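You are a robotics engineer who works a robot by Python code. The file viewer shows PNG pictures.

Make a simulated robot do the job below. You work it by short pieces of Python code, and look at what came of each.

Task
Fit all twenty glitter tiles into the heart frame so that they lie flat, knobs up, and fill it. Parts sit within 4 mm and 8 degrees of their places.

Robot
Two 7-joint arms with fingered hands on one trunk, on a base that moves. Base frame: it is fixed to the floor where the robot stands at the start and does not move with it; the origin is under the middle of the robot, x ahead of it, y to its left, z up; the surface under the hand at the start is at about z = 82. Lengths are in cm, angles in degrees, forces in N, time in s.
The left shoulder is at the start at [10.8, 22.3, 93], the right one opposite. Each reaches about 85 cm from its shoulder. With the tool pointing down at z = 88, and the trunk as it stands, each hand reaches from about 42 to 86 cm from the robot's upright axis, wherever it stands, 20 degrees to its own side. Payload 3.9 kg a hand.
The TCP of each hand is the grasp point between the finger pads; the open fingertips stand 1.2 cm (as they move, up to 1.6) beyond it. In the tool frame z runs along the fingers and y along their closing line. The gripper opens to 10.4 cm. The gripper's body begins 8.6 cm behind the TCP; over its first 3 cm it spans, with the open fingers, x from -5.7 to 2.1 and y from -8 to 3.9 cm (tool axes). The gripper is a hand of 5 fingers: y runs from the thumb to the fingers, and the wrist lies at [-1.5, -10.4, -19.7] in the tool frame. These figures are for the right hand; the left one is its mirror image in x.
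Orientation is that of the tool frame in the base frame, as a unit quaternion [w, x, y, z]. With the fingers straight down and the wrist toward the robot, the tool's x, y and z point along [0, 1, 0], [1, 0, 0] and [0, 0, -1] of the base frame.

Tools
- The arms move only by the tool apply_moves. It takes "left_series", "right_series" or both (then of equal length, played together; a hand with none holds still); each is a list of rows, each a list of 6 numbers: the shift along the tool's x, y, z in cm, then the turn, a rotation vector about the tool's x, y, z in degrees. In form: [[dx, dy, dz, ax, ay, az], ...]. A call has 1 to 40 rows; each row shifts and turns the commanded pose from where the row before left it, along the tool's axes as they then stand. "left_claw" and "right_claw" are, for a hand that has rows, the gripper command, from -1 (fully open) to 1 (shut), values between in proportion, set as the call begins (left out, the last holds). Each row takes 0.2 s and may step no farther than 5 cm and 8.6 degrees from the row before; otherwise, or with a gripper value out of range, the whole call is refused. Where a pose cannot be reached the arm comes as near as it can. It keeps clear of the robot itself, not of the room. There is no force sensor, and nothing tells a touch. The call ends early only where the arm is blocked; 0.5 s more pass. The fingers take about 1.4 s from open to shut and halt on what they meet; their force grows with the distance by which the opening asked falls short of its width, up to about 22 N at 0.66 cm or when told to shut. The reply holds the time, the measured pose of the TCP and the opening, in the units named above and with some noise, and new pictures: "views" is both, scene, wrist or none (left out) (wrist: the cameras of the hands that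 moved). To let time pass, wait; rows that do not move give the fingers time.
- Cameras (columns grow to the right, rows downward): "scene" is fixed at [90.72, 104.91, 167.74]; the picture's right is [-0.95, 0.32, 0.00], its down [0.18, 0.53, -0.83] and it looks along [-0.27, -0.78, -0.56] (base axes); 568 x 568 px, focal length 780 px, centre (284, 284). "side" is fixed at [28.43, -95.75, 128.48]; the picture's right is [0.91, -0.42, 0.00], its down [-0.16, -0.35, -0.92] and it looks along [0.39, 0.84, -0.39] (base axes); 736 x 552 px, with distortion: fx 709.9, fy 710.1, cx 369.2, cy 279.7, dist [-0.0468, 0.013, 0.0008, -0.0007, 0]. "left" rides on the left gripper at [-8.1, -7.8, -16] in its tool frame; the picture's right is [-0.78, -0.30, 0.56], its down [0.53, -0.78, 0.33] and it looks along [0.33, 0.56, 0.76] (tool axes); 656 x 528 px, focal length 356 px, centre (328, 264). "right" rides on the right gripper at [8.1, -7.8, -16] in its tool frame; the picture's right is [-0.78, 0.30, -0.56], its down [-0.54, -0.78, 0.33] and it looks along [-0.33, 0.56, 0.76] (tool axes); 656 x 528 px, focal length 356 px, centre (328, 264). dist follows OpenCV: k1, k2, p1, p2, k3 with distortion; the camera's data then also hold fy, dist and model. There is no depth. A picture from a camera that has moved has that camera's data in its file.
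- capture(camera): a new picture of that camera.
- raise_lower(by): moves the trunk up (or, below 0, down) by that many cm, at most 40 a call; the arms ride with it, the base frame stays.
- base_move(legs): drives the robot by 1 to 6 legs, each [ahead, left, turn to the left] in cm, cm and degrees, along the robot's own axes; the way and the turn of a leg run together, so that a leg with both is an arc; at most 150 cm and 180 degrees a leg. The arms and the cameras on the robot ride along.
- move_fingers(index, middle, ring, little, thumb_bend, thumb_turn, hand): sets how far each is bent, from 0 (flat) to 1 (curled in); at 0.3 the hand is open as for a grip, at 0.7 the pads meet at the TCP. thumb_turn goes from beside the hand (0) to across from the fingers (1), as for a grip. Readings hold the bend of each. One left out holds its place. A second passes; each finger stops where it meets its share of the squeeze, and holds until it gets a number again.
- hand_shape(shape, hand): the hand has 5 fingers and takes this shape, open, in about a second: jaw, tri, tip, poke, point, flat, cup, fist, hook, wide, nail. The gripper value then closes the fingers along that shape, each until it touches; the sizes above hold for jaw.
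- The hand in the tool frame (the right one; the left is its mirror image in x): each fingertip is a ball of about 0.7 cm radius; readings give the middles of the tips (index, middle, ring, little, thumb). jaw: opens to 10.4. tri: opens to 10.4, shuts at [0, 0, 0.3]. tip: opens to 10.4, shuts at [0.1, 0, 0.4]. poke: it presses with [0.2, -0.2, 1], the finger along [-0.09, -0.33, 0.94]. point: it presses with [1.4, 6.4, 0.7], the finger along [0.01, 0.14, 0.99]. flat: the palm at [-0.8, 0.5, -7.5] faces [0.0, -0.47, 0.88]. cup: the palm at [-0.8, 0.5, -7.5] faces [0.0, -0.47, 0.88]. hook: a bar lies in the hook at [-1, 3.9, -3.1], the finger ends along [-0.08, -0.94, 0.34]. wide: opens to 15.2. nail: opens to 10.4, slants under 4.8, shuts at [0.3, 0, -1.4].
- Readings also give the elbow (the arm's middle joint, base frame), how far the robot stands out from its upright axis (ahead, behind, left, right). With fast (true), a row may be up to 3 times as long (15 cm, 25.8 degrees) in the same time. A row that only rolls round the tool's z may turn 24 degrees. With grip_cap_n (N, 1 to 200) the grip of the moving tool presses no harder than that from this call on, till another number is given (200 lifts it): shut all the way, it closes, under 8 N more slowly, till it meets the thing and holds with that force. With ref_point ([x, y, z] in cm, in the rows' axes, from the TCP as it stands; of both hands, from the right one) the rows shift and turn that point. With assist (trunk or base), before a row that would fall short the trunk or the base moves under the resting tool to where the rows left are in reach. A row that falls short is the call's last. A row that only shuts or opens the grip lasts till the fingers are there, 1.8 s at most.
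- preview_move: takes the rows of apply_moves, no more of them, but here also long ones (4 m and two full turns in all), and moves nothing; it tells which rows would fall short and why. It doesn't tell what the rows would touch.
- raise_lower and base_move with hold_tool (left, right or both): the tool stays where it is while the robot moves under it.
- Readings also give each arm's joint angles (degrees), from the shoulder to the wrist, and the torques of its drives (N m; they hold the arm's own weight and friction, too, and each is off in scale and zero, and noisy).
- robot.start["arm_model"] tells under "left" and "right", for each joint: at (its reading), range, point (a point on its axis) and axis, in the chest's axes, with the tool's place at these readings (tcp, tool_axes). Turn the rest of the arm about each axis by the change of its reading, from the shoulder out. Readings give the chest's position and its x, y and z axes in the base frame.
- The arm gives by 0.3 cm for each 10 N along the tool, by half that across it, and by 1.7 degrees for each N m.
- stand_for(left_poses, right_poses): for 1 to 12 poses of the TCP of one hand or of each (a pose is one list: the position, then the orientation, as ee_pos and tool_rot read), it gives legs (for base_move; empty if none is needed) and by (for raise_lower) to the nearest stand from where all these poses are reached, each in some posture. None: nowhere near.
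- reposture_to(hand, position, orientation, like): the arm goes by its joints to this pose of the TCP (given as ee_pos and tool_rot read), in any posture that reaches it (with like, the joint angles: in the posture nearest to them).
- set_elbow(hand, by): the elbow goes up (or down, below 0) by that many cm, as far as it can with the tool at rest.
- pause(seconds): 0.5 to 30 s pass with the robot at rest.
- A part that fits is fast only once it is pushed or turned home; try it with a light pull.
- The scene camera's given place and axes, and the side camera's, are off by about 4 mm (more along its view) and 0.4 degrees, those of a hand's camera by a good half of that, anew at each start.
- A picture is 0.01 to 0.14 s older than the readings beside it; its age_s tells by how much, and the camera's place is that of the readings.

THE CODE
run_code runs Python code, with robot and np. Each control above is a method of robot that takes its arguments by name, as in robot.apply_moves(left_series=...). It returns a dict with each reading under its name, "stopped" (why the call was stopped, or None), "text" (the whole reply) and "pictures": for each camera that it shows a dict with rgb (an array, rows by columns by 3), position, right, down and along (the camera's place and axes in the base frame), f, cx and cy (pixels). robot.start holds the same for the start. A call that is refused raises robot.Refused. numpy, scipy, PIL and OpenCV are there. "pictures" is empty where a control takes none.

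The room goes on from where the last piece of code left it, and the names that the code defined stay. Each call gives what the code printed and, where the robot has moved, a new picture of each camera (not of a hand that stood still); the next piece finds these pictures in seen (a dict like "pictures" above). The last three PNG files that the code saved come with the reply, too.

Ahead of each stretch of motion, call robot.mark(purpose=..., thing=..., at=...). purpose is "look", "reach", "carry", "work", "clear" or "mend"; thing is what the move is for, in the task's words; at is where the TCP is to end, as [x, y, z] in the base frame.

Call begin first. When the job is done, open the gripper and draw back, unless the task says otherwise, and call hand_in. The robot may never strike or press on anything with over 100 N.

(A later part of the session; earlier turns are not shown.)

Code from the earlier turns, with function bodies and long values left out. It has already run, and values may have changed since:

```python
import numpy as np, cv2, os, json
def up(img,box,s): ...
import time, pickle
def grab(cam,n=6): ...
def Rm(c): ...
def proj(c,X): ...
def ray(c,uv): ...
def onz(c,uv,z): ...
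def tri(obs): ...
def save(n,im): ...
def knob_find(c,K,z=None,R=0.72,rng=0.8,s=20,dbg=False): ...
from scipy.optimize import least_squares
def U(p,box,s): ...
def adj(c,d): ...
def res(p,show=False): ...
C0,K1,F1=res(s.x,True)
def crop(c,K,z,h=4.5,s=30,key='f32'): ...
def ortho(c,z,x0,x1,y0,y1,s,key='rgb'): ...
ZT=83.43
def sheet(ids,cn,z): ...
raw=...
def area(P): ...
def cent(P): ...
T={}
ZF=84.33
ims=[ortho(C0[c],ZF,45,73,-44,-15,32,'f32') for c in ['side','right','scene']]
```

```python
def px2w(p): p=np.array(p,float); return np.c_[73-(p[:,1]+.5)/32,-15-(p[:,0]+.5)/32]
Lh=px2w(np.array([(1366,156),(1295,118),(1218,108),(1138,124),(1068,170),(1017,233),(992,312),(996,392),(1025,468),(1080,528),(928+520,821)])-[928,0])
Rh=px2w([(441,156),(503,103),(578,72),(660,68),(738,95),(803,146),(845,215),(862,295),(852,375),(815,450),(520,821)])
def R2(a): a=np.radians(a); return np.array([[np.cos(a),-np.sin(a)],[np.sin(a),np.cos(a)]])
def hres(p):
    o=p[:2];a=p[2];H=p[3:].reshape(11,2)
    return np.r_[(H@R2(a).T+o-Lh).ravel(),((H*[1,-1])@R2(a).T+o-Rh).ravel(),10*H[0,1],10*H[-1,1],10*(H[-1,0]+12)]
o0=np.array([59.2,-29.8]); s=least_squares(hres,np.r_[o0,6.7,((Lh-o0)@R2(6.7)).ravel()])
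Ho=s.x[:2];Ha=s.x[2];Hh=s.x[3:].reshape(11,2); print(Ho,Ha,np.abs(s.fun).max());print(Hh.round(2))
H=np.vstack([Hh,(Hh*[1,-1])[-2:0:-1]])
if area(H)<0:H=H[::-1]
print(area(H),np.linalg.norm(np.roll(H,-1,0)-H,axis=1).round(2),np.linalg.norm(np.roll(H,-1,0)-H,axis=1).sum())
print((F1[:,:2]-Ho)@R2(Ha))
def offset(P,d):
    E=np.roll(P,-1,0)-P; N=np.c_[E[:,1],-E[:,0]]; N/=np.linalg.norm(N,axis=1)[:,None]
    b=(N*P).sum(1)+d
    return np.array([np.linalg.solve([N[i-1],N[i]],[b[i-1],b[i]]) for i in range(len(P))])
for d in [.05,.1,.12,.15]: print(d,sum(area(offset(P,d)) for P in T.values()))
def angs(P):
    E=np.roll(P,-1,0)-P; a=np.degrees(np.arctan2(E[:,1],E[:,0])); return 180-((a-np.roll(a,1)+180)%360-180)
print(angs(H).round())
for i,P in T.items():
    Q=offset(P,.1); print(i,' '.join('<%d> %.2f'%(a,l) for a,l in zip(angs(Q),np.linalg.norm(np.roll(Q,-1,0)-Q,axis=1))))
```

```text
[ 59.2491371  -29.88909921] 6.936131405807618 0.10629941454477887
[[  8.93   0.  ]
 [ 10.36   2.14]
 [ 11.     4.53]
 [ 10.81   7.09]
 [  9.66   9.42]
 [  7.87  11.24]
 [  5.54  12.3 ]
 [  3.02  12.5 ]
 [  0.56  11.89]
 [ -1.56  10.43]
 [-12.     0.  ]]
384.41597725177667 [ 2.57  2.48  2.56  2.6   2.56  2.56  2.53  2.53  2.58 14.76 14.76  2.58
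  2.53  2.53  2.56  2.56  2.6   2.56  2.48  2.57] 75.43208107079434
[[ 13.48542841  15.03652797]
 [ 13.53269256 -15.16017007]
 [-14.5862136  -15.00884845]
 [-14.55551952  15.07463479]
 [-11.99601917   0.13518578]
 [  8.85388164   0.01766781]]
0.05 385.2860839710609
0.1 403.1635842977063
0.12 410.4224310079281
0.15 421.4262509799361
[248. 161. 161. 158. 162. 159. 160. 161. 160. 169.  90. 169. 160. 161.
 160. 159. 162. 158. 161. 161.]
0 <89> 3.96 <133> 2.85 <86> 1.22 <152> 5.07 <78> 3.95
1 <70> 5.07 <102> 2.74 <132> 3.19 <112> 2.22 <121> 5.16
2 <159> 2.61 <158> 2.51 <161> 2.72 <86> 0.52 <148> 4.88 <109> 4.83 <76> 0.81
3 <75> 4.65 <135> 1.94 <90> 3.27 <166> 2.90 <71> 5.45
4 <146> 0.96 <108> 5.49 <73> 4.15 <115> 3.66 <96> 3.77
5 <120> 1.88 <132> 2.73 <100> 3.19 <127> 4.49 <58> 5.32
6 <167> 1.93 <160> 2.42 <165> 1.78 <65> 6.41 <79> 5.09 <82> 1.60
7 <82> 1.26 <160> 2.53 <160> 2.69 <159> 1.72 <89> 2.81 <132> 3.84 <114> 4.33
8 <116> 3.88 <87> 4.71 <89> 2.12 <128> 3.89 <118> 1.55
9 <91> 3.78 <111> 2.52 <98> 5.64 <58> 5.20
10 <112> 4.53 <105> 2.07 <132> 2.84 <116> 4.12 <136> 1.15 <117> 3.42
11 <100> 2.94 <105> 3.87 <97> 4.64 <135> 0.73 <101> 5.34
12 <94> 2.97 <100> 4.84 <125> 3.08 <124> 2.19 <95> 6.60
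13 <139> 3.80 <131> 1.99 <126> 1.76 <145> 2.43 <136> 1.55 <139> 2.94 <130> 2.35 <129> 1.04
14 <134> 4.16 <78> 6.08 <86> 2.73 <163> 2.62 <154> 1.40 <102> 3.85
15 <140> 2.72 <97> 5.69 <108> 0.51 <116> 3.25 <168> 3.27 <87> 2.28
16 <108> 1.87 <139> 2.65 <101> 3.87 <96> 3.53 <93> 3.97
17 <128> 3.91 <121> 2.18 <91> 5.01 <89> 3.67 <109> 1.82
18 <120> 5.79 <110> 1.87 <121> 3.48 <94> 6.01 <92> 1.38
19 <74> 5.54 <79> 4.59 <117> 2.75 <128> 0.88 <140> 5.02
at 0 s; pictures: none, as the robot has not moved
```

```python
from scipy.ndimage import map_coordinates
TO={i:offset(P,.05) for i,P in T.items()}
def samp(P,ds=.3):
    out=[];w=[]
    for a,b in zip(P,np.roll(P,-1,0)):
        L=np.linalg.norm(b-a);n=max(1,int(round(L/ds)))
        out+=[a+(b-a)*k/n for k in range(n)]; w+=[L/n]*n
    return np.array(out),np.array(w)
SM={i:samp(P) for i,P in TO.items()}
SR=16;NN=28*SR
def topx(P): return (P+14)*SR
def place(P,p): return P@R2(p[2]).T+p[:2]
def fillp(m,P,v): cv2.fillPoly(m,[np.round(topx(P)*16).astype(np.int32)],v,cv2.LINE_8,4)
def field(st):
    m=np.zeros((NN,NN),np.uint8); fillp(m,offset(H,-.03),1)
    for i,p in st.items(): fillp(m,place(offset(TO[i],-.03),p),0)
    d=cv2.distanceTransform(m,cv2.DIST_L2,5)-cv2.distanceTransform(1-m,cv2.DIST_L2,5)
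    d=(d-.5*np.sign(d))/SR
    return m,d
def disk(r): return cv2.getStructuringElement(cv2.MORPH_ELLIPSE,(2*r+1,2*r+1))
def look(d,X): q=topx(X); return map_coordinates(d,[q[...,1],q[...,0]],order=1,cval=-3)
def sc_(D,w): return ((np.exp(-(D/.16)**2)-3*np.clip(-D-.12,0,None)/.1)*w).sum(-1)
def expand(st,nb=6):
    m,d=field(st); mo=cv2.morphologyEx(m,cv2.MORPH_OPEN,disk(6))
    core=cv2.erode(mo,disk(5))
    if core.sum()==0: return []
    enc=cv2.GaussianBlur(mo.astype(np.float32),(0,0),1.8*SR); enc[core==0]=9
    y,x=np.unravel_index(enc.argmin(),enc.shape); tg=np.array([x,y])/SR-14
    E=[(a,b) for a,b in zip(H,np.roll(H,-1,0))]
    for i,p in st.items():
        P=place(TO[i],p)[::-1]; E+=list(zip(P,np.roll(P,-1,0)))
    near=[]
    for a,b in E:
        L=np.linalg.norm(b-a);u=(b-a)/L;t=np.clip((tg-a)@u,0,L)
        if L>.7 and np.linalg.norm(a+t*u-tg)<1.6 and u[0]*(tg-a)[1]-u[1]*(tg-a)[0]>0: near.append((a,b,u))
    anc=[]
    for a,b,u in near:
        pts=[a,b]
        for a2,b2,u2 in near:
            cr=u[0]*u2[1]-u[1]*u2[0]
            if abs(cr)>.3:
                X=a+u*((a2-a)[0]*u2[1]-(a2-a)[1]*u2[0])/cr
                if min(np.linalg.norm(X-q) for q in pts)>.15 and np.linalg.norm(X-tg)<3: pts.append(X)
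        anc+=[(X,np.degrees(np.arctan2(u[1],u[0]))) for X in pts]
    if not anc: return []
    AX=np.array([a[0] for a in anc]);AA=np.array([a[1] for a in anc])
    c=[]
    for i,P in TO.items():
        if i in st: continue
        Q=np.roll(P,-1,0);ea=np.degrees(np.arctan2((Q-P)[:,1],(Q-P)[:,0]))
        V=np.vstack([P,Q]);ea=np.r_[ea,ea]
        th=(AA[:,None]-ea[None]).ravel(); v=np.tile(V,(len(AA),1)); X=np.repeat(AX,len(V),0)
        z=np.exp(1j*np.radians(th)); t=(X[:,0]+1j*X[:,1])-z*(v[:,0]+1j*v[:,1])
        l=((tg[0]+1j*tg[1])-t)/z; N=np.c_[(Q-P)[:,1],-(Q-P)[:,0]]
        ok=((np.c_[l.real,l.imag]@N.T-(N*P).sum(1))<0).all(1)
        if not ok.any(): continue
        z,t,th=z[ok],t[ok],th[ok]
        S,w=SM[i]; W=z[:,None]*(S[:,0]+1j*S[:,1])+t[:,None]
        D=look(d,np.stack([W.real,W.imag],-1)); s=((np.exp(-(D/.25)**2)-1.5*np.clip(-D-.25,0,None)/.1)*w).sum(-1)
        for k in np.argsort(-s)[:4]: c.append((s[k],i,np.array([t[k].real,t[k].imag,th[k]])))
    c.sort(key=lambda x:-x[0]); out=[]
    for s,i,p in c:
        if len(out)>=nb or s<1: break
        if any(j==i and abs((p[2]-q[2]+180)%360-180)<8 and np.linalg.norm(p[:2]-q[:2])<.4 for _,j,q in out): continue
        S,w=SM[i]
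        for it in range(3):
            X=place(S,p);D=look(d,X);g=np.c_[look(d,X+[.08,0])-look(d,X-[.08,0]),look(d,X+[0,.08])-look(d,X-[0,.08])]/.16
            ww=np.where(D<0,1,np.exp(-(D/.15)**2)); r=X-p[:2]
            J=np.c_[g,g[:,1]*r[:,0]-g[:,0]*r[:,1]]
            dp=-np.linalg.solve((J*ww[:,None]).T@J+np.diag([1,1,4]),(J*ww[:,None]).T@D); p=p+dp*[1,1,57.3]
        X=place(S,p);D=look(d,X)
        if D.min()<-.3: continue
        allv=np.array([e[0] for e in E]); PV=place(TO[i],p)
        vb=sum(np.exp(-(np.linalg.norm(allv-v,axis=1).min()/.25)**2) for v in PV)
        vt=sum((look(d,v[None])[0]<.15) for v in PV)
        out.append((sc_(D,w)+2.0*vb-1.0*(vt-vb),i,p))
    return out
def draw(st,name='a.png',s=40,polys=None):
    im=np.full((28*s,28*s,3),255,np.uint8); f=lambda P:np.round(np.c_[14-P[:,1],14-P[:,0]]*s*16).astype(np.int32)
    cv2.fillPoly(im,[f(H)],(40,30,50),cv2.LINE_AA,4)
    for i,p in st.items():
        cv2.fillPoly(im,[f(place((polys or T)[i],p))],COL[i],cv2.LINE_AA,4)
    for i,p in st.items():
        cv2.polylines(im,[f(place((polys or T)[i],p))],True,(0,0,0),1,cv2.LINE_AA,4)
        q=f(p[None,:2])[0]//16; cv2.putText(im,str(i),(q[0]-15,q[1]+10),0,1,(0,0,0),2)
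    save(name,im)
g_,r_,s_,p_=(220,180,50),(220,50,60),(170,180,200),(230,120,200)
COL=[g_,r_,s_,r_,p_,g_,g_,s_,s_,r_,s_,s_,r_,p_,g_,p_,r_,g_,p_,p_]
t0=time.time(); beam=[(0,{})]
for n in range(20):
    nx=[]
    for s0,st in beam:
        for s,i,p in expand(st): nx.append((s0+s,{**st,i:p}))
    if not nx: break
    nx.sort(key=lambda x:-x[0]); beam=[];keys=set()
    for s,st in nx:
        k=frozenset((i,int(round(p[0])),int(round(p[1])),int(round(p[2]%360/20))) for i,p in st.items())
        if k in keys: continue
        keys.add(k);beam.append((s,st))
        if len(beam)>=25:break
    print(n,[round(b[0],1) for b in beam[:4]],list(beam[0][1]),round(time.time()-t0))
draw(beam[0][1])
```

```text
0 [np.float64(8.8), np.float64(8.8), np.float64(8.8), np.float64(8.7)] [17] 0
1 [np.float64(21.1), np.float64(19.1), np.float64(18.6), np.float64(18.4)] [12, 19] 0
2 [np.float64(31.8), np.float64(30.5), np.float64(30.2), np.float64(29.9)] [12, 14, 15] 1
3 [np.float64(40.6), np.float64(39.9), np.float64(39.9), np.float64(39.9)] [12, 14, 15, 6] 1
4 [np.float64(50.6), np.float64(50.5), np.float64(50.0), np.float64(49.9)] [9, 1, 14, 6, 19] 1
5 [np.float64(59.1), np.float64(59.0), np.float64(58.9), np.float64(58.7)] [12, 4, 1, 3, 6, 5] 2
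6 [np.float64(70.7), np.float64(70.2), np.float64(68.5), np.float64(68.1)] [12, 4, 1, 3, 6, 9, 14] 2
7 [np.float64(81.8), np.float64(79.3), np.float64(78.9), np.float64(77.2)] [9, 1, 14, 6, 4, 15, 19, 2] 3
8 [np.float64(93.3), np.float64(89.9), np.float64(87.9), np.float64(87.6)] [12, 14, 9, 0, 15, 11, 4, 6, 7] 3
9 [np.float64(99.8), np.float64(96.8), np.float64(95.9), np.float64(94.9)] [12, 14, 9, 0, 15, 11, 4, 6, 7, 5] 4
10 [np.float64(102.8), np.float64(101.5), np.float64(101.1), np.float64(101.1)] [12, 14, 9, 0, 15, 11, 4, 6, 19, 2, 5] 4
11 [np.float64(108.0), np.float64(107.7), np.float64(106.3), np.float64(106.1)] [12, 14, 9, 0, 15, 11, 19, 6, 7, 5, 4, 3] 4
12 [np.float64(120.6), np.float64(120.2), np.float64(114.6), np.float64(114.2)] [12, 14, 9, 0, 15, 11, 19, 6, 7, 5, 4, 3, 2] 5
13 [np.float64(129.2), np.float64(128.7), np.float64(127.1), np.float64(126.8)] [12, 14, 9, 0, 15, 11, 19, 6, 7, 5, 4, 3, 2, 18] 5
14 [np.float64(133.6), np.float64(131.1), np.float64(127.6), np.float64(127.6)] [12, 14, 9, 0, 15, 11, 19, 6, 7, 5, 4, 3, 2, 16, 1] 5
15 [np.float64(132.3), np.float64(129.4), np.float64(128.9), np.float64(125.1)] [12, 14, 9, 0, 15, 11, 19, 6, 7, 5, 4, 3, 2, 16, 18, 8] 6
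16 [np.float64(139.9), np.float64(137.4), np.float64(136.5), np.float64(136.3)] [12, 14, 9, 0, 15, 11, 19, 6, 7, 5, 4, 3, 2, 16, 18, 8, 1] 6
at 0 s; pictures: a.png
```

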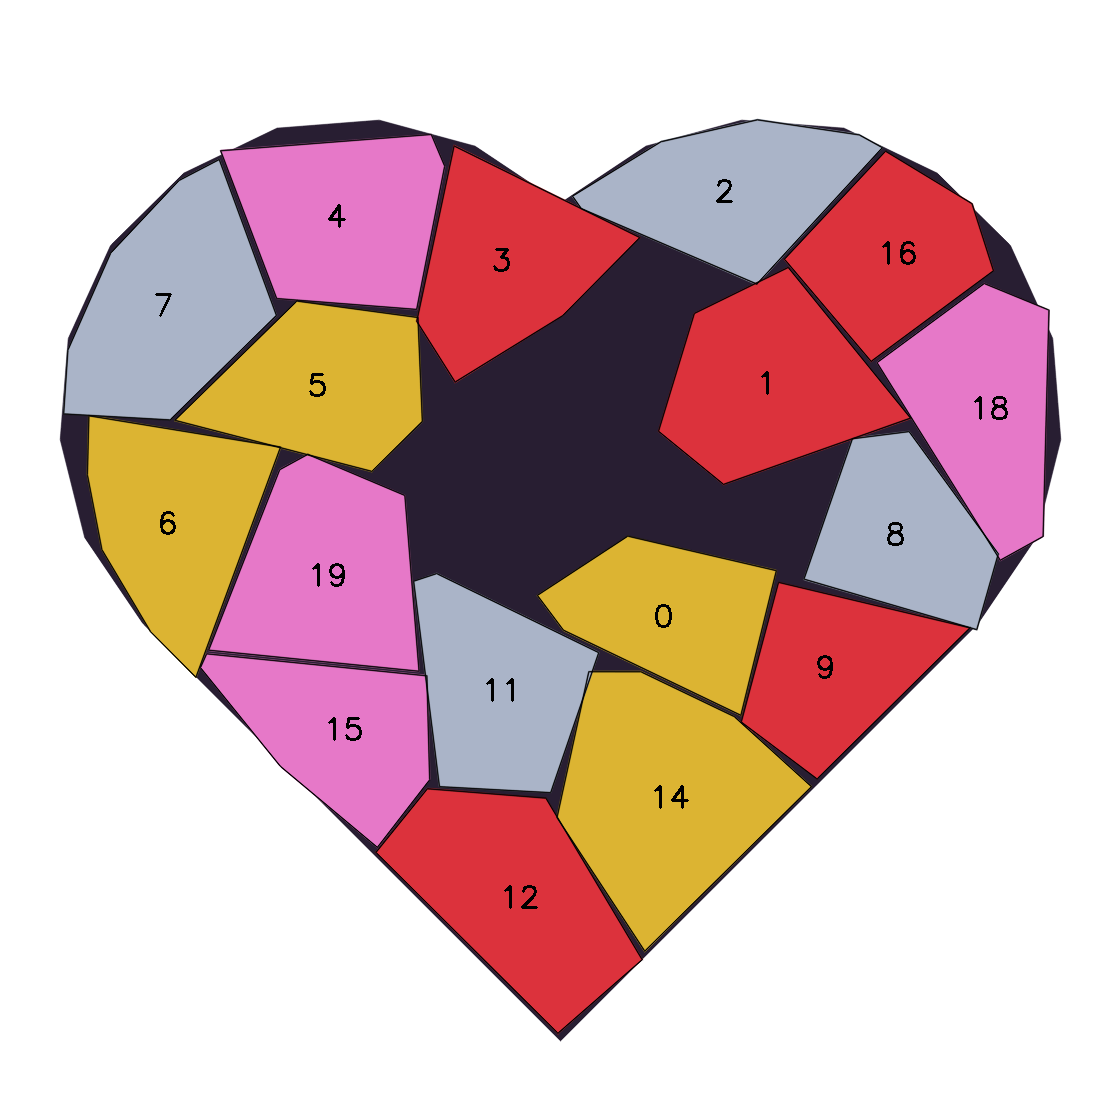

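```python
def ov(c,i,P=None,s=66,h=4.5,K=None,z=None):
    K=K1[i] if K is None else K
    im=crop(c,K,ZT if z is None else z,h,s).copy(); P=T[i] if P is None else P
    for v in P:
        cv2.circle(im,(int(((h-v[1])*s-.5)*16),int(((h-v[0])*s-.5)*16)),40,(0,255,0),-1,cv2.LINE_AA,4)
    cv2.putText(im,str(i),(10,30),0,1,(255,255,255),2)
    return im
def grid(ims,n): 
    ims=list(ims)
    while len(ims)%n: ims.append(np.zeros_like(ims[0]))
    return np.vstack([np.hstack(ims[k:k+n]) for k in range(0,len(ims),n)])
save('a.png',grid([ov(C0['left'],i,s=70,h=4.2) for i in [0,2,3,6,7,15]],3))
save('b.png',grid([ov(C0['left'],i,s=70,h=4.2) for i in [1,5,8,10,11,12]],3))
save('c.png',grid([ov(C0['left'],i,s=70,h=4.2) for i in [13,14,16,17]]+[ov(C0['right'],i,s=70,h=4.2) for i in [0,6]],3))
```

```text
at 0 s; pictures: a.png, b.png, c.png
```

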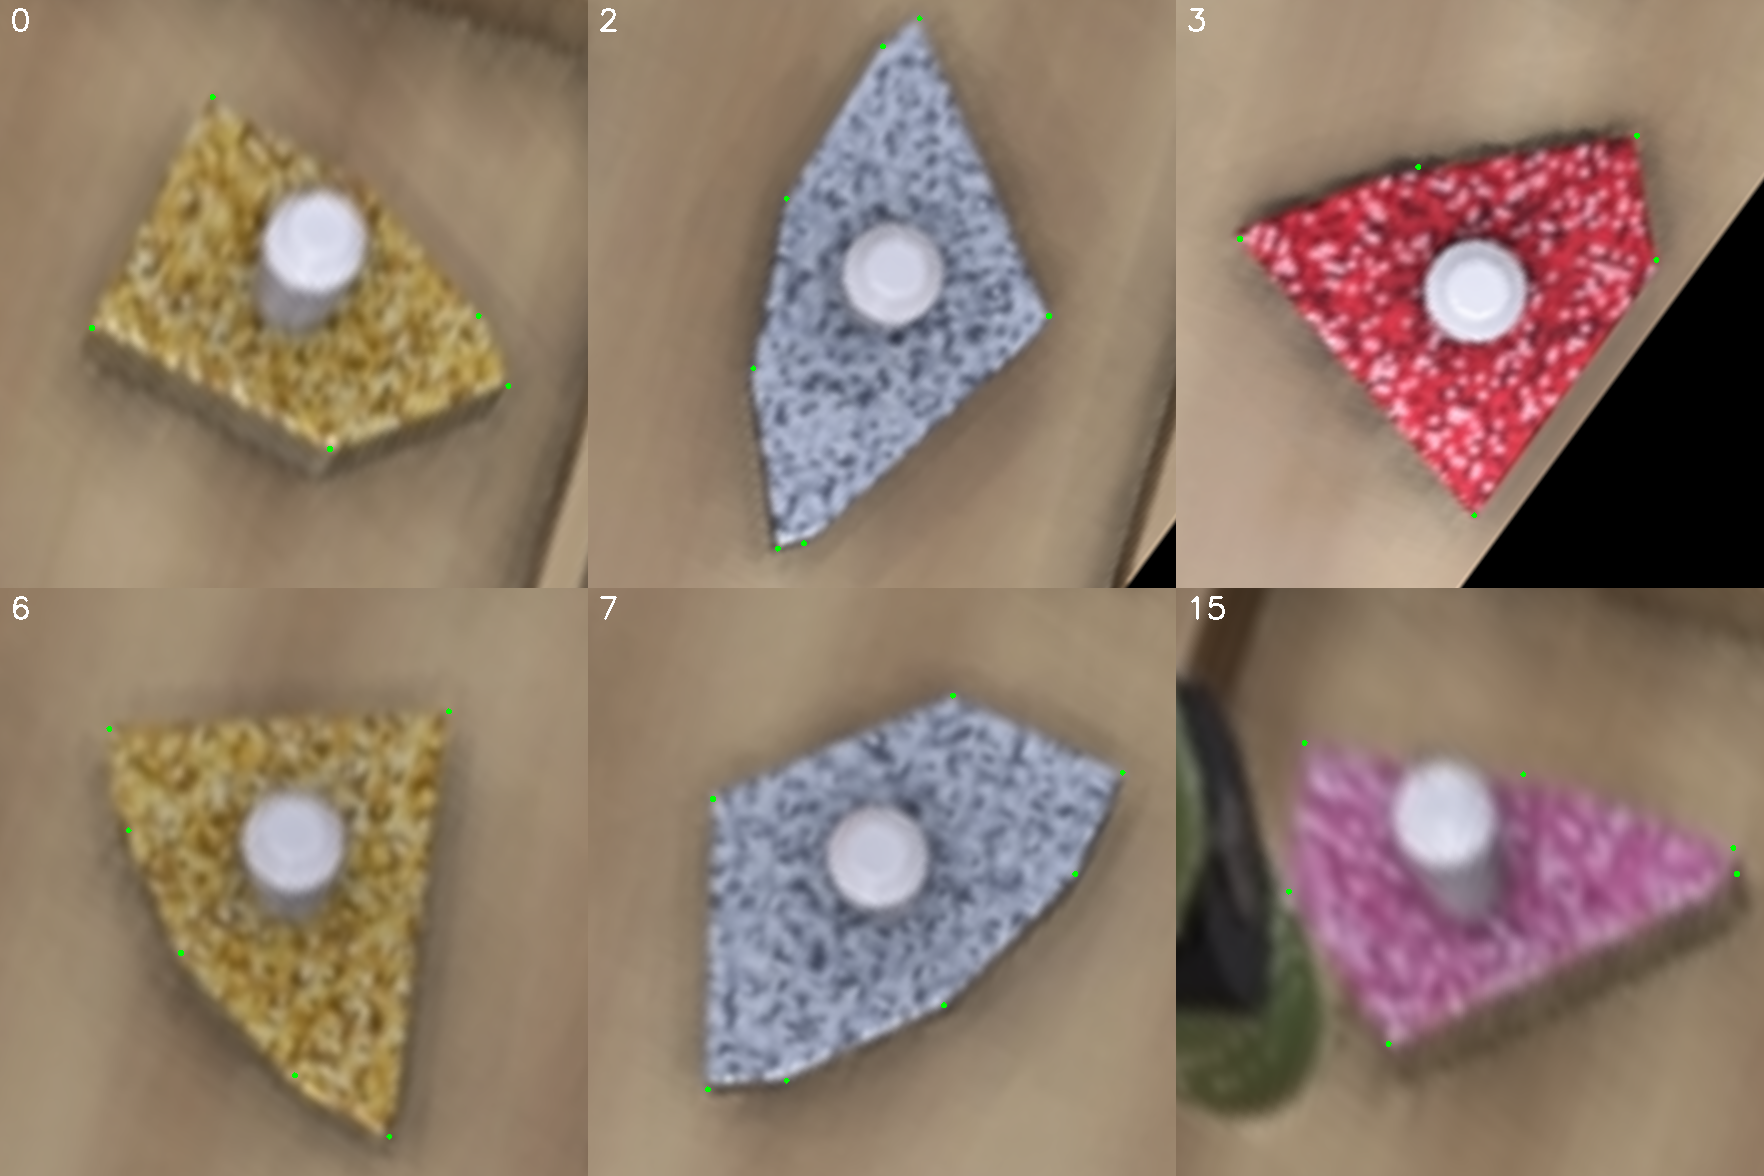

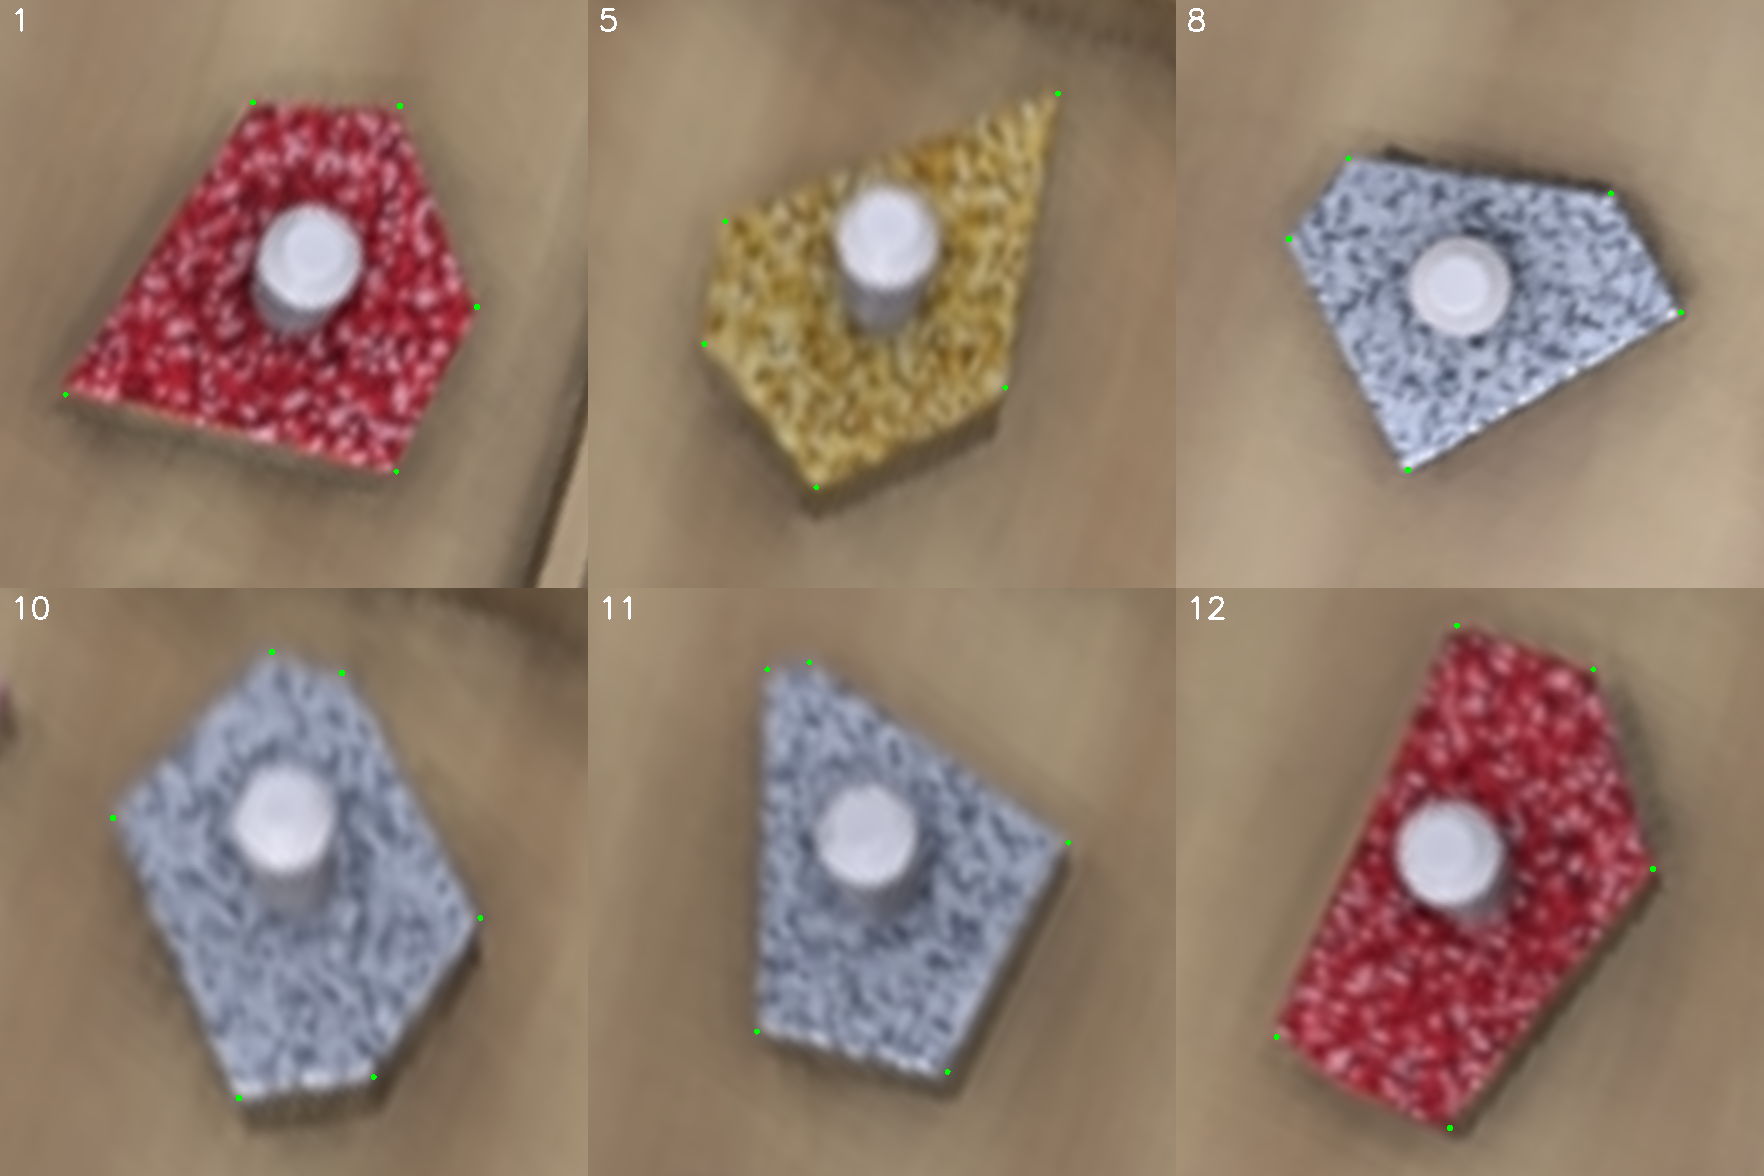

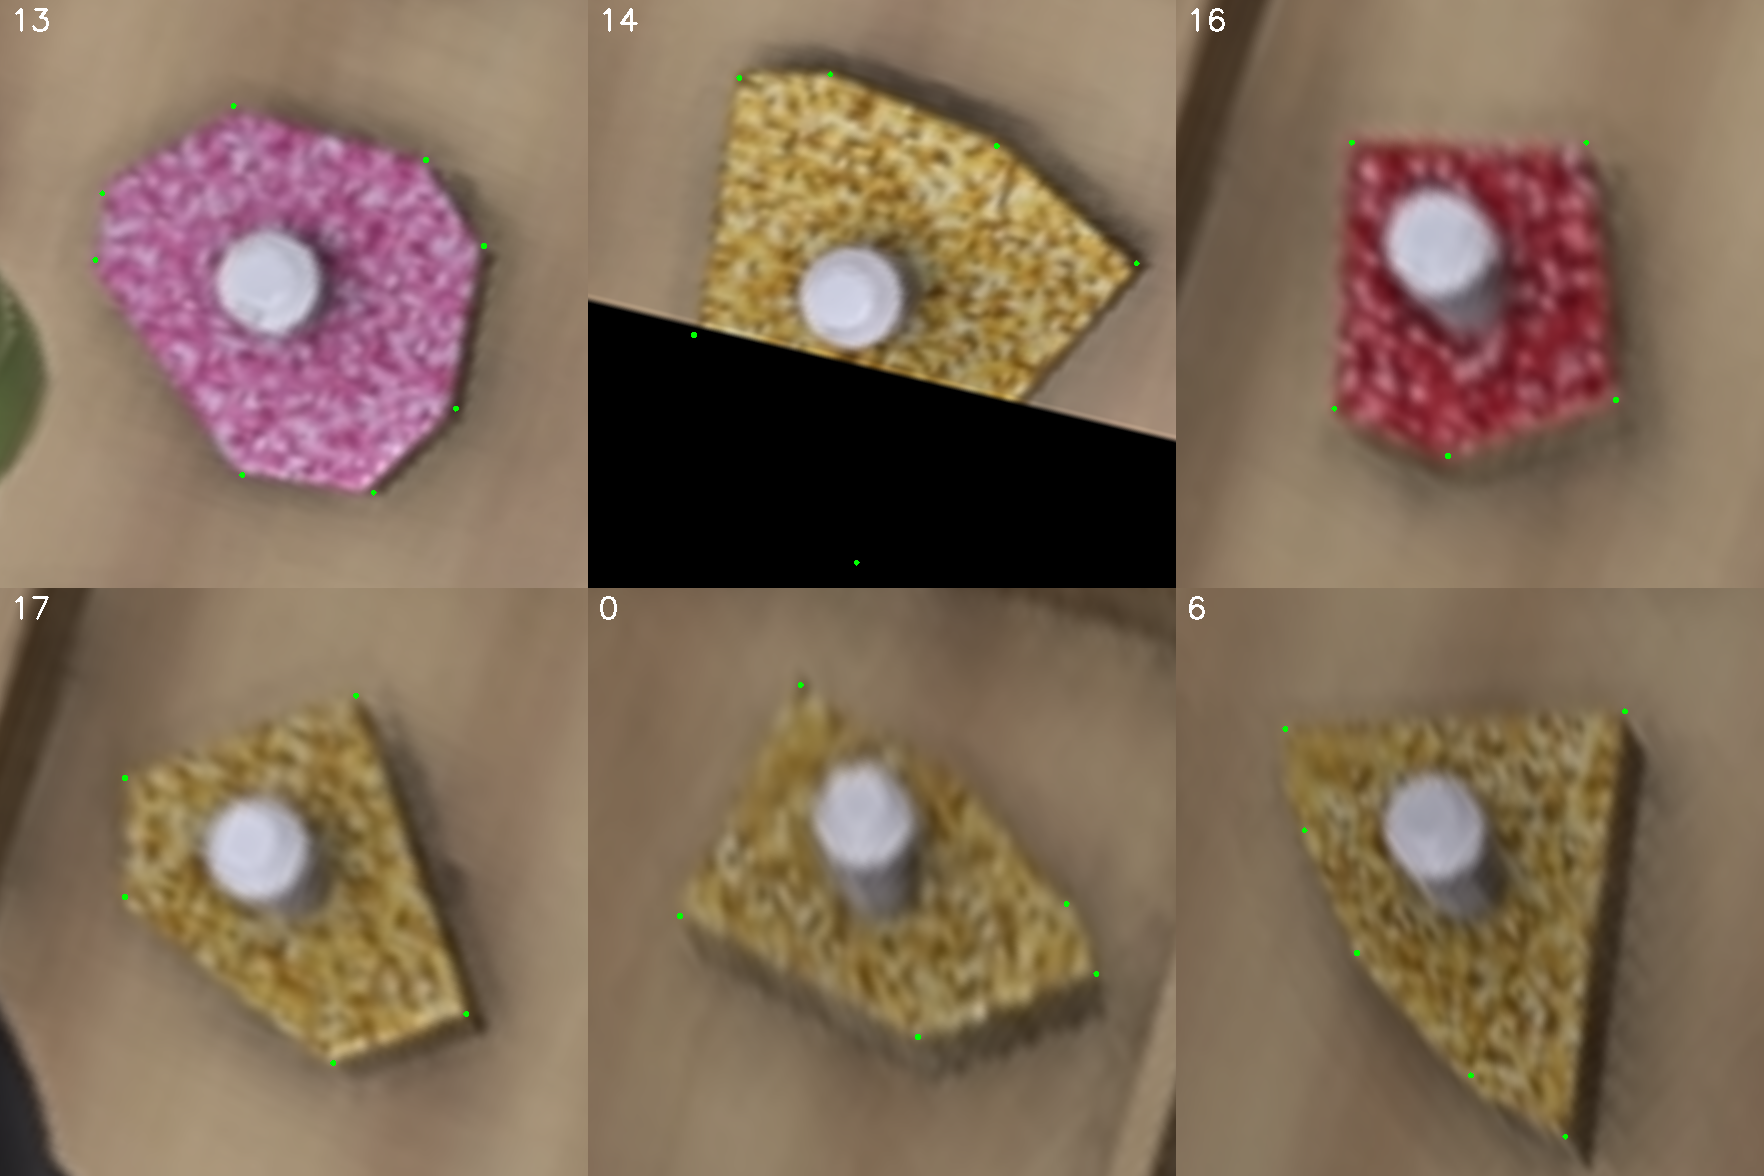

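```python
def sliver(st):
    m,d=field(st); mo=cv2.morphologyEx(m,cv2.MORPH_OPEN,disk(10)); 
    s=m&~cv2.dilate(mo,disk(5)); return float((np.clip(d-.04,0,None)*s).sum()/SR/SR)
def beamsearch(beam,W,n,lam=25,tmax=150):
    t0=time.time()
    for k in range(n):
        nx=[]
        for _,s0,st in beam:
            for s,i,p in expand(st,8): nx.append((s0+s,{**st,i:p}))
        if not nx: break
        nx.sort(key=lambda x:-x[0]); b2=[];keys=set()
        for s,st in nx:
            k=frozenset((i,int(round(p[0]/1.5)),int(round(p[1]/1.5)),int(round(p[2]%360/40))) for i,p in st.items())
            if k in keys: continue
            keys.add(k);b2.append((s-lam*sliver(st),s,st))
            if len(b2)>=2*W:break
        b2.sort(key=lambda x:-x[0]); beam=b2[:W]
        print(len(beam[0][2]),[(round(float(b[0]),1),round(float(b[1]),1)) for b in beam[:3]],list(beam[0][2]),round(time.time()-t0))
        if time.time()-t0>tmax: break
    return beam
bm=beamsearch([(0,0,{})],250,20)
draw(bm[0][2])
```

```text
1 [(8.8, 8.8), (8.8, 8.8), (8.8, 8.8)] [17] 0
2 [(21.1, 21.1), (19.2, 19.2), (18.8, 19.1)] [12, 19] 1
3 [(31.7, 31.8), (30.5, 30.5), (30.2, 30.2)] [12, 14, 15] 4
4 [(42.2, 43.2), (41.3, 41.3), (40.8, 41.3)] [12, 19, 6, 2] 14
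5 [(56.7, 58.3), (55.5, 56.4), (53.2, 53.3)] [0, 6, 11, 7, 2] 22
6 [(66.0, 68.0), (64.6, 66.2), (63.9, 66.1)] [12, 14, 15, 8, 16, 2] 30
7 [(77.2, 77.4), (74.7, 75.1), (73.5, 74.8)] [8, 9, 0, 12, 3, 14, 7] 37
8 [(90.1, 91.0), (87.1, 87.7), (86.5, 87.0)] [8, 9, 0, 12, 3, 14, 7, 2] 45
9 [(100.0, 101.3), (99.2, 100.4), (97.5, 98.2)] [8, 15, 9, 12, 6, 3, 14, 7, 2] 52
10 [(111.5, 112.5), (109.2, 110.2), (106.5, 108.6)] [8, 15, 9, 12, 6, 3, 14, 7, 0, 4] 60
11 [(118.0, 119.2), (115.7, 117.1), (115.5, 117.0)] [8, 15, 9, 12, 6, 3, 14, 7, 0, 4, 11] 69
12 [(128.7, 131.0), (127.2, 128.9), (126.9, 130.6)] [8, 15, 9, 12, 6, 3, 14, 7, 0, 4, 18, 2] 75
13 [(137.4, 139.6), (135.9, 138.5), (134.7, 137.0)] [8, 15, 9, 12, 6, 3, 14, 7, 0, 4, 18, 2, 5] 82
14 [(142.5, 143.7), (142.2, 145.1), (142.0, 143.1)] [8, 15, 9, 12, 6, 3, 14, 7, 0, 4, 11, 2, 19, 1] 88
15 [(146.4, 149.9), (142.6, 146.0), (142.2, 146.4)] [8, 15, 9, 12, 6, 3, 14, 7, 0, 4, 19, 2, 16, 11, 5] 94
16 [(151.0, 156.7), (147.2, 153.9), (146.9, 155.4)] [8, 15, 9, 12, 6, 3, 14, 7, 0, 4, 19, 2, 16, 11, 5, 18] 98
17 [(147.3, 158.3), (144.4, 152.8), (142.8, 157.4)] [8, 15, 9, 12, 6, 3, 14, 7, 0, 4, 19, 2, 16, 5, 18, 11, 1] 100
at 0 s; pictures: a.png
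```

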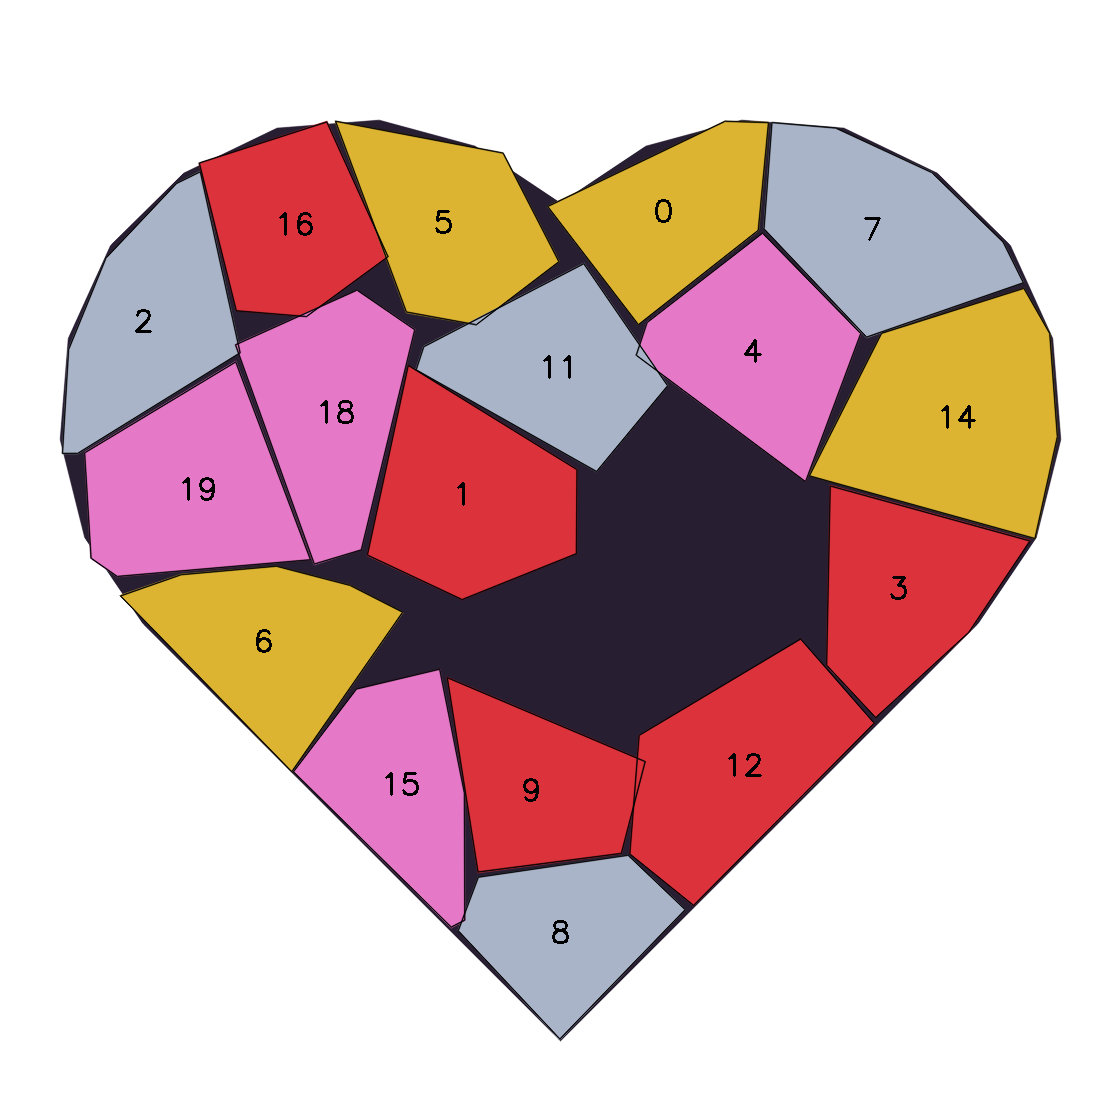

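```python
base={i:bm[0][2][i] for i in [8,12,3,14,7,0]}
def edges(st):
    out=[]
    for i,p in st.items():
        P=place(TO[i],p); out+=[(i,k,P[k],P[(k+1)%len(P)]) for k in range(len(P))]
    return out
_exp0=expand
def expand(st,nb=6):
    E=edges(st); A=np.array([e[2] for e in E]);B=np.array([e[3] for e in E]); out=[]
    m,dH=FH
    for s,i,p in _exp0(st,14):
        P=place(TO[i],p); sc=0
        for a,b in zip(P,np.roll(P,-1,0)):
            L=np.linalg.norm(b-a);u=(b-a)/L;n=np.array([u[1],-u[0]])
            e=np.maximum(np.linalg.norm(A-b,axis=1),np.linalg.norm(B-a,axis=1)).min()
            if e<.4: sc+=(2+L*.5)*(1-(e/.5)**2); continue
            if np.abs(look(dH,np.array([a,(a+b)/2,b]))).max()<.25: sc+=L*.5; continue
            ta=(A-a)@u;tb=(B-a)@u; ovl=np.minimum(ta,L)-np.maximum(tb,0)
            if ((ovl>.5)&(np.minimum(np.abs((A-a)@n),np.abs((B-a)@n))<.35)&(((B-A)@u)<-.95*np.linalg.norm(B-A,axis=1))).any(): sc-=3
        out.append((sc,i,p))
    out.sort(key=lambda x:-x[0]); return out[:nb]
FH=field({})
bm2=beamsearch([(0,0,base)],80,14,lam=10)
draw(bm2[0][2])
```

```text
7 [(4.6, 4.7), (2.9, 3.0), (2.8, 2.8)] [8, 12, 3, 14, 7, 0, 6] 0
8 [(8.2, 8.2), (7.0, 7.1), (5.4, 5.8)] [8, 12, 3, 14, 7, 0, 18, 17] 0
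9 [(12.3, 12.5), (9.9, 10.1), (9.5, 10.0)] [8, 12, 3, 14, 7, 0, 18, 17, 2] 1
10 [(12.8, 13.2), (12.7, 13.1), (11.5, 11.8)] [8, 12, 3, 14, 7, 0, 18, 17, 2, 9] 3
11 [(15.8, 16.2), (15.7, 16.1), (14.5, 14.8)] [8, 12, 3, 14, 7, 0, 18, 17, 2, 9, 15] 5
12 [(15.1, 15.4), (14.1, 14.8), (13.3, 13.9)] [8, 12, 3, 14, 7, 0, 18, 17, 6, 4, 19, 2] 8
13 [(16.8, 17.6), (16.0, 16.7), (15.6, 16.3)] [8, 12, 3, 14, 7, 0, 18, 17, 2, 16, 9, 4, 6] 10
14 [(18.9, 19.6), (17.5, 18.0), (17.2, 19.1)] [8, 12, 3, 14, 7, 0, 18, 17, 2, 16, 9, 4, 11, 6] 11
15 [(11.9, 15.2), (10.9, 12.8), (9.9, 12.0)] [8, 12, 3, 14, 7, 0, 18, 17, 2, 16, 9, 4, 11, 5, 15] 12
16 [(-15.1, -9.0), (-16.4, -9.0)] [8, 12, 3, 14, 7, 0, 18, 17, 16, 2, 9, 4, 11, 1, 5, 15] 12
at 0 s; pictures: a.png
```

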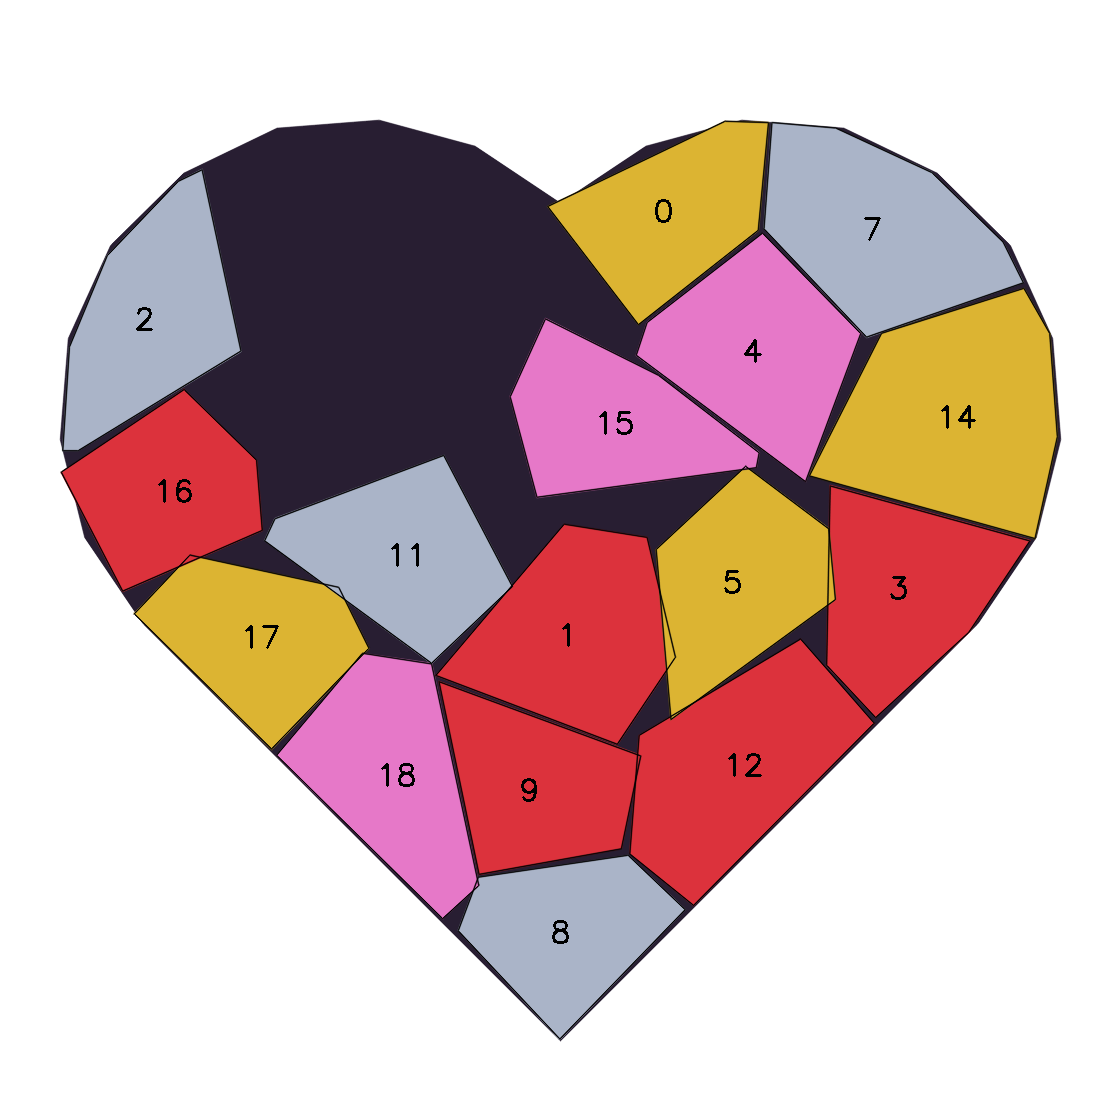

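```python
from scipy.special import ndtr
def lin(im): return (np.asarray(im,np.float32)/255)**1.6
def inside(P,X):
    E=np.roll(P,-1,0)-P; N=np.c_[E[:,1],-E[:,0]]; N=N/np.linalg.norm(N,axis=1)[:,None]*np.sign(area(P))
    return -(X@N.T-(N*P).sum(1))   # >0 inside, per edge
def knobmask(c,K,zt,uv,m=1.5):
    a=np.radians(np.arange(0,360,20)); ring=np.c_[np.cos(a),np.sin(a),0*a]
    pts=np.vstack([ring*.85+[K[0],K[1],zt+1.1],ring*.8+[K[0],K[1],zt]])
    h=cv2.convexHull(proj(c,pts).astype(np.float32))[:,0].astype(float)
    return inside(h,uv).min(1)>-m
def tiledata(c,Pw,K,zt,band=.55):
    Hh_,Ww=c['rgb'].shape[:2]
    q=proj(c,np.c_[offset(Pw,1.0),np.full(len(Pw),zt)])
    x0,y0=np.maximum(q.min(0).astype(int),1);x1,y1=np.minimum(q.max(0).astype(int)+1,[Ww-1,Hh_-1])
    if x1-x0<4 or y1-y0<4: return None
    yy,xx=np.mgrid[y0:y1,x0:x1]; uv=np.c_[xx.ravel(),yy.ravel()].astype(float); col=lin(c['f32'][y0:y1,x0:x1]).reshape(-1,3)
    d=inside(Pw,onz(c,uv,zt)[:,:2]).min(1); km=knobmask(c,K,zt,uv)
    if 'occ' in c: km|=c['occ'][y0:y1,x0:x1].ravel()>0
    inn=(d>.2)&~km; out=(d<-.3)&(d>-1)&~km
    if inn.sum()<15 or out.sum()<15: return None
    wd=np.median(col[out],0); wd/=np.linalg.norm(wd); tc=col[inn].mean(0); w=tc-wd*(tc@wd); w/=w@tc
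    f=col@w; sel=(np.abs(d)<band)&~km
    return uv[sel],f[sel],f[inn].std(),f[out].std()
def fitpoly(P,K,cs,zt,prior=.12):
    D=[(c,tiledata(c,P+K[:2],K,zt)) for c in cs]; D=[d for d in D if d[1] is not None]
    def r(p):
        Q=p[:P.size].reshape(-1,2); out=[((Q-P)/prior).ravel()]
        for k,(c,(uv,f,si,so)) in enumerate(D):
            q=proj(c,np.c_[Q+K[:2],np.full(len(Q),zt)]); d=inside(q,uv); sg=p[P.size+k]
            m=ndtr(d.min(1)/sg)
            out.append((m-f)/(np.hypot(si,so)+.05)/1.5); out.append([(sg-.8)/.2])
        return np.concatenate(out)
    s=least_squares(r,np.r_[P.ravel(),[.8]*len(D)],loss='soft_l1',f_scale=1.5)
    return s.x[:P.size].reshape(-1,2),s.x[P.size:],[(round(d[1][2],2),round(d[1][3],2)) for d in D]
occ=np.zeros((528,656),np.uint8)
cv2.fillPoly(occ,[np.array([(0,340),(200,188),(240,192),(305,218),(327,236),(325,250),(300,268),(260,290),(322,370),(370,402),(394,435),(392,466),(360,466),(200,390),(150,480),(120,528),(0,528)])],1)
C0['left']['occ']=occ
T0={i:P.copy() for i,P in T.items()}
P=T0[0]; k=3; T0[0]=np.insert(P,4,(P[3]+P[4])/2+np.array([.12,-.11]),0); print(T0[0])
P=T0[6]; print(P)
for i in range(20):
    cs=[C0['scene'],C0['left'],C0['right']] if i!=18 else [C0['scene']]
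    Q,sg,ns=fitpoly(T0[i],K1[i],cs,ZT); Q,sg,ns=fitpoly(Q,K1[i],cs,ZT)
    T[i]=Q; print(i,round(area(Q),1),cent(Q).round(2),sg.round(2),ns,np.abs(Q-T0[i]).max().round(2))
print(sum(area(P) for P in T.values()))
for i,P in T.items():
    Q=offset(P,.07); print(i,' '.join('<%d> %.2f'%(a,l) for a,l in zip(angs(Q),np.linalg.norm(np.roll(Q,-1,0)-Q,axis=1))))
save('a.png',grid([ov(C0['left' if i not in (4,9,14,18,19) else 'scene'],i,s=44,h=4.2) for i in range(20)],5))
```

```text
[[-0.4875  2.8875]
 [-2.2125 -0.5125]
 [-1.3125 -3.0625]
 [-0.3125 -2.6375]
 [ 1.37   -0.8475]
 [ 2.8125  1.1625]]
[[ 0.7375  2.3625]
 [-1.0125  1.6125]
 [-2.7625 -0.0125]
 [-3.6375 -1.3625]
 [ 2.4375 -2.2125]
 [ 2.1875  2.6375]]
0 16.1 [ 0.04 -0.01] [1.03 1.03 0.9 ] [(np.float32(0.12), np.float32(0.09)), (np.float32(0.26), np.float32(0.06)), (np.float32(0.26), np.float32(0.08))] 0.25
1 19.6 [ 0.01 -0.  ] [0.97 0.95 0.97] [(np.float32(0.12), np.float32(0.05)), (np.float32(0.17), np.float32(0.04)), (np.float32(0.14), np.float32(0.04))] 0.1
2 17.9 [ 0.03 -0.01] [0.79 0.83 0.74] [(np.float32(0.1), np.float32(0.05)), (np.float32(0.17), np.float32(0.04)), (np.float32(0.17), np.float32(0.04))] 0.13
3 17.7 [-0. -0.] [0.96 1.   1.16] [(np.float32(0.13), np.float32(0.06)), (np.float32(0.23), np.float32(0.04)), (np.float32(0.12), np.float32(0.05))] 0.58
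4 18.7 [0.   0.01] [0.89 0.88] [(np.float32(0.07), np.float32(0.03)), (np.float32(0.08), np.float32(0.03))] 0.18
5 17.5 [ 0.01 -0.  ] [1.01 1.13 1.2 ] [(np.float32(0.12), np.float32(0.1)), (np.float32(0.25), np.float32(0.08)), (np.float32(0.12), np.float32(0.08))] 0.15
6 19.6 [0.02 0.02] [0.93 1.01 1.  ] [(np.float32(0.16), np.float32(0.07)), (np.float32(0.28), np.float32(0.06)), (np.float32(0.3), np.float32(0.09))] 0.27
7 21.3 [ 0.02 -0.01] [0.89 0.78 0.69] [(np.float32(0.11), np.float32(0.05)), (np.float32(0.15), np.float32(0.03)), (np.float32(0.18), np.float32(0.04))] 0.08
8 15.3 [-0.   -0.01] [0.85 0.77] [(np.float32(0.11), np.float32(0.04)), (np.float32(0.18), np.float32(0.03))] 0.07
9 15.4 [-0.02 -0.02] [1.   1.12] [(np.float32(0.11), np.float32(0.06)), (np.float32(0.26), np.float32(0.02))] 0.2
10 20.8 [ 0.01 -0.  ] [0.82 0.81 0.7 ] [(np.float32(0.13), np.float32(0.03)), (np.float32(0.13), np.float32(0.03)), (np.float32(0.11), np.float32(0.03))] 0.14
11 17.2 [ 0.04 -0.01] [0.88 0.83 0.75] [(np.float32(0.13), np.float32(0.04)), (np.float32(0.14), np.float32(0.03)), (np.float32(0.13), np.float32(0.04))] 0.11
12 21.8 [-0.01  0.02] [1.04 1.2 ] [(np.float32(0.13), np.float32(0.08)), (np.float32(0.14), np.float32(0.04))] 0.15
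13 21.1 [-0.  0.] [0.89 0.95] [(np.float32(0.11), np.float32(0.02)), (np.float32(0.1), np.float32(0.01))] 0.16
14 27.3 [0.02 0.01] [1.21 1.06] [(np.float32(0.14), np.float32(0.07)), (np.float32(0.26), np.float32(0.05))] 0.28
15 15.9 [ 0.02 -0.01] [0.88 0.94] [(np.float32(0.11), np.float32(0.01)), (np.float32(0.1), np.float32(0.02))] 0.21
16 15.4 [0.01 0.01] [0.97 0.98] [(np.float32(0.14), np.float32(0.05)), (np.float32(0.12), np.float32(0.04))] 0.11
17 16.1 [-0.01  0.  ] [1.06 1.26] [(np.float32(0.24), np.float32(0.07)), (np.float32(0.21), np.float32(0.05))] 0.24
18 18.4 [0.03 0.02] [0.92] [(np.float32(0.1), np.float32(0.03))] 0.12
19 20.6 [0.   0.02] [0.84 0.84] [(np.float32(0.1), np.float32(0.02)), (np.float32(0.1), np.float32(0.01))] 0.22
373.89828809408954
0 <89> 3.84 <136> 2.89 <82> 1.20 <163> 2.43 <155> 2.71 <92> 3.61
1 <70> 4.99 <104> 2.68 <129> 3.21 <114> 2.15 <121> 5.02
2 <158> 2.53 <160> 2.63 <159> 2.54 <86> 0.60 <150> 4.67 <109> 4.87 <76> 0.82
3 <75> 4.58 <134> 1.94 <91> 3.80 <167> 2.26 <71> 5.52
4 <132> 0.96 <119> 5.33 <77> 3.90 <112> 3.77 <99> 3.79
5 <119> 1.75 <135> 2.92 <97> 3.07 <128> 4.56 <59> 5.30
6 <159> 2.37 <163> 2.48 <156> 1.62 <72> 6.23 <80> 5.05 <86> 1.34
7 <85> 1.26 <157> 2.55 <160> 2.66 <157> 1.71 <91> 2.73 <132> 3.80 <114> 4.24
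8 <115> 3.84 <86> 4.71 <90> 2.04 <127> 3.88 <119> 1.59
9 <93> 3.76 <108> 2.58 <100> 5.54 <57> 5.11
10 <113> 4.58 <105> 1.95 <134> 2.85 <116> 4.04 <132> 1.39 <118> 3.22
11 <103> 2.81 <102> 3.97 <97> 4.60 <124> 0.73 <111> 5.15
12 <93> 2.87 <101> 4.89 <123> 3.09 <125> 2.08 <96> 6.59
13 <135> 3.57 <135> 1.92 <125> 1.66 <145> 2.46 <136> 1.53 <137> 2.80 <136> 2.19 <127> 1.35
14 <133> 4.08 <80> 6.05 <91> 2.63 <159> 2.68 <157> 1.55 <98> 4.17
15 <133> 2.66 <101> 5.37 <120> 0.70 <101> 2.92 <171> 3.39 <91> 2.28
16 <110> 1.78 <137> 2.68 <103> 3.70 <99> 3.54 <90> 4.05
17 <129> 3.65 <121> 2.19 <91> 4.87 <92> 3.59 <104> 2.10
18 <122> 5.65 <115> 1.72 <120> 3.54 <92> 6.08 <89> 1.45
19 <72> 5.63 <79> 4.65 <116> 2.64 <137> 0.76 <133> 5.23
at 0 s; pictures: a.png
```

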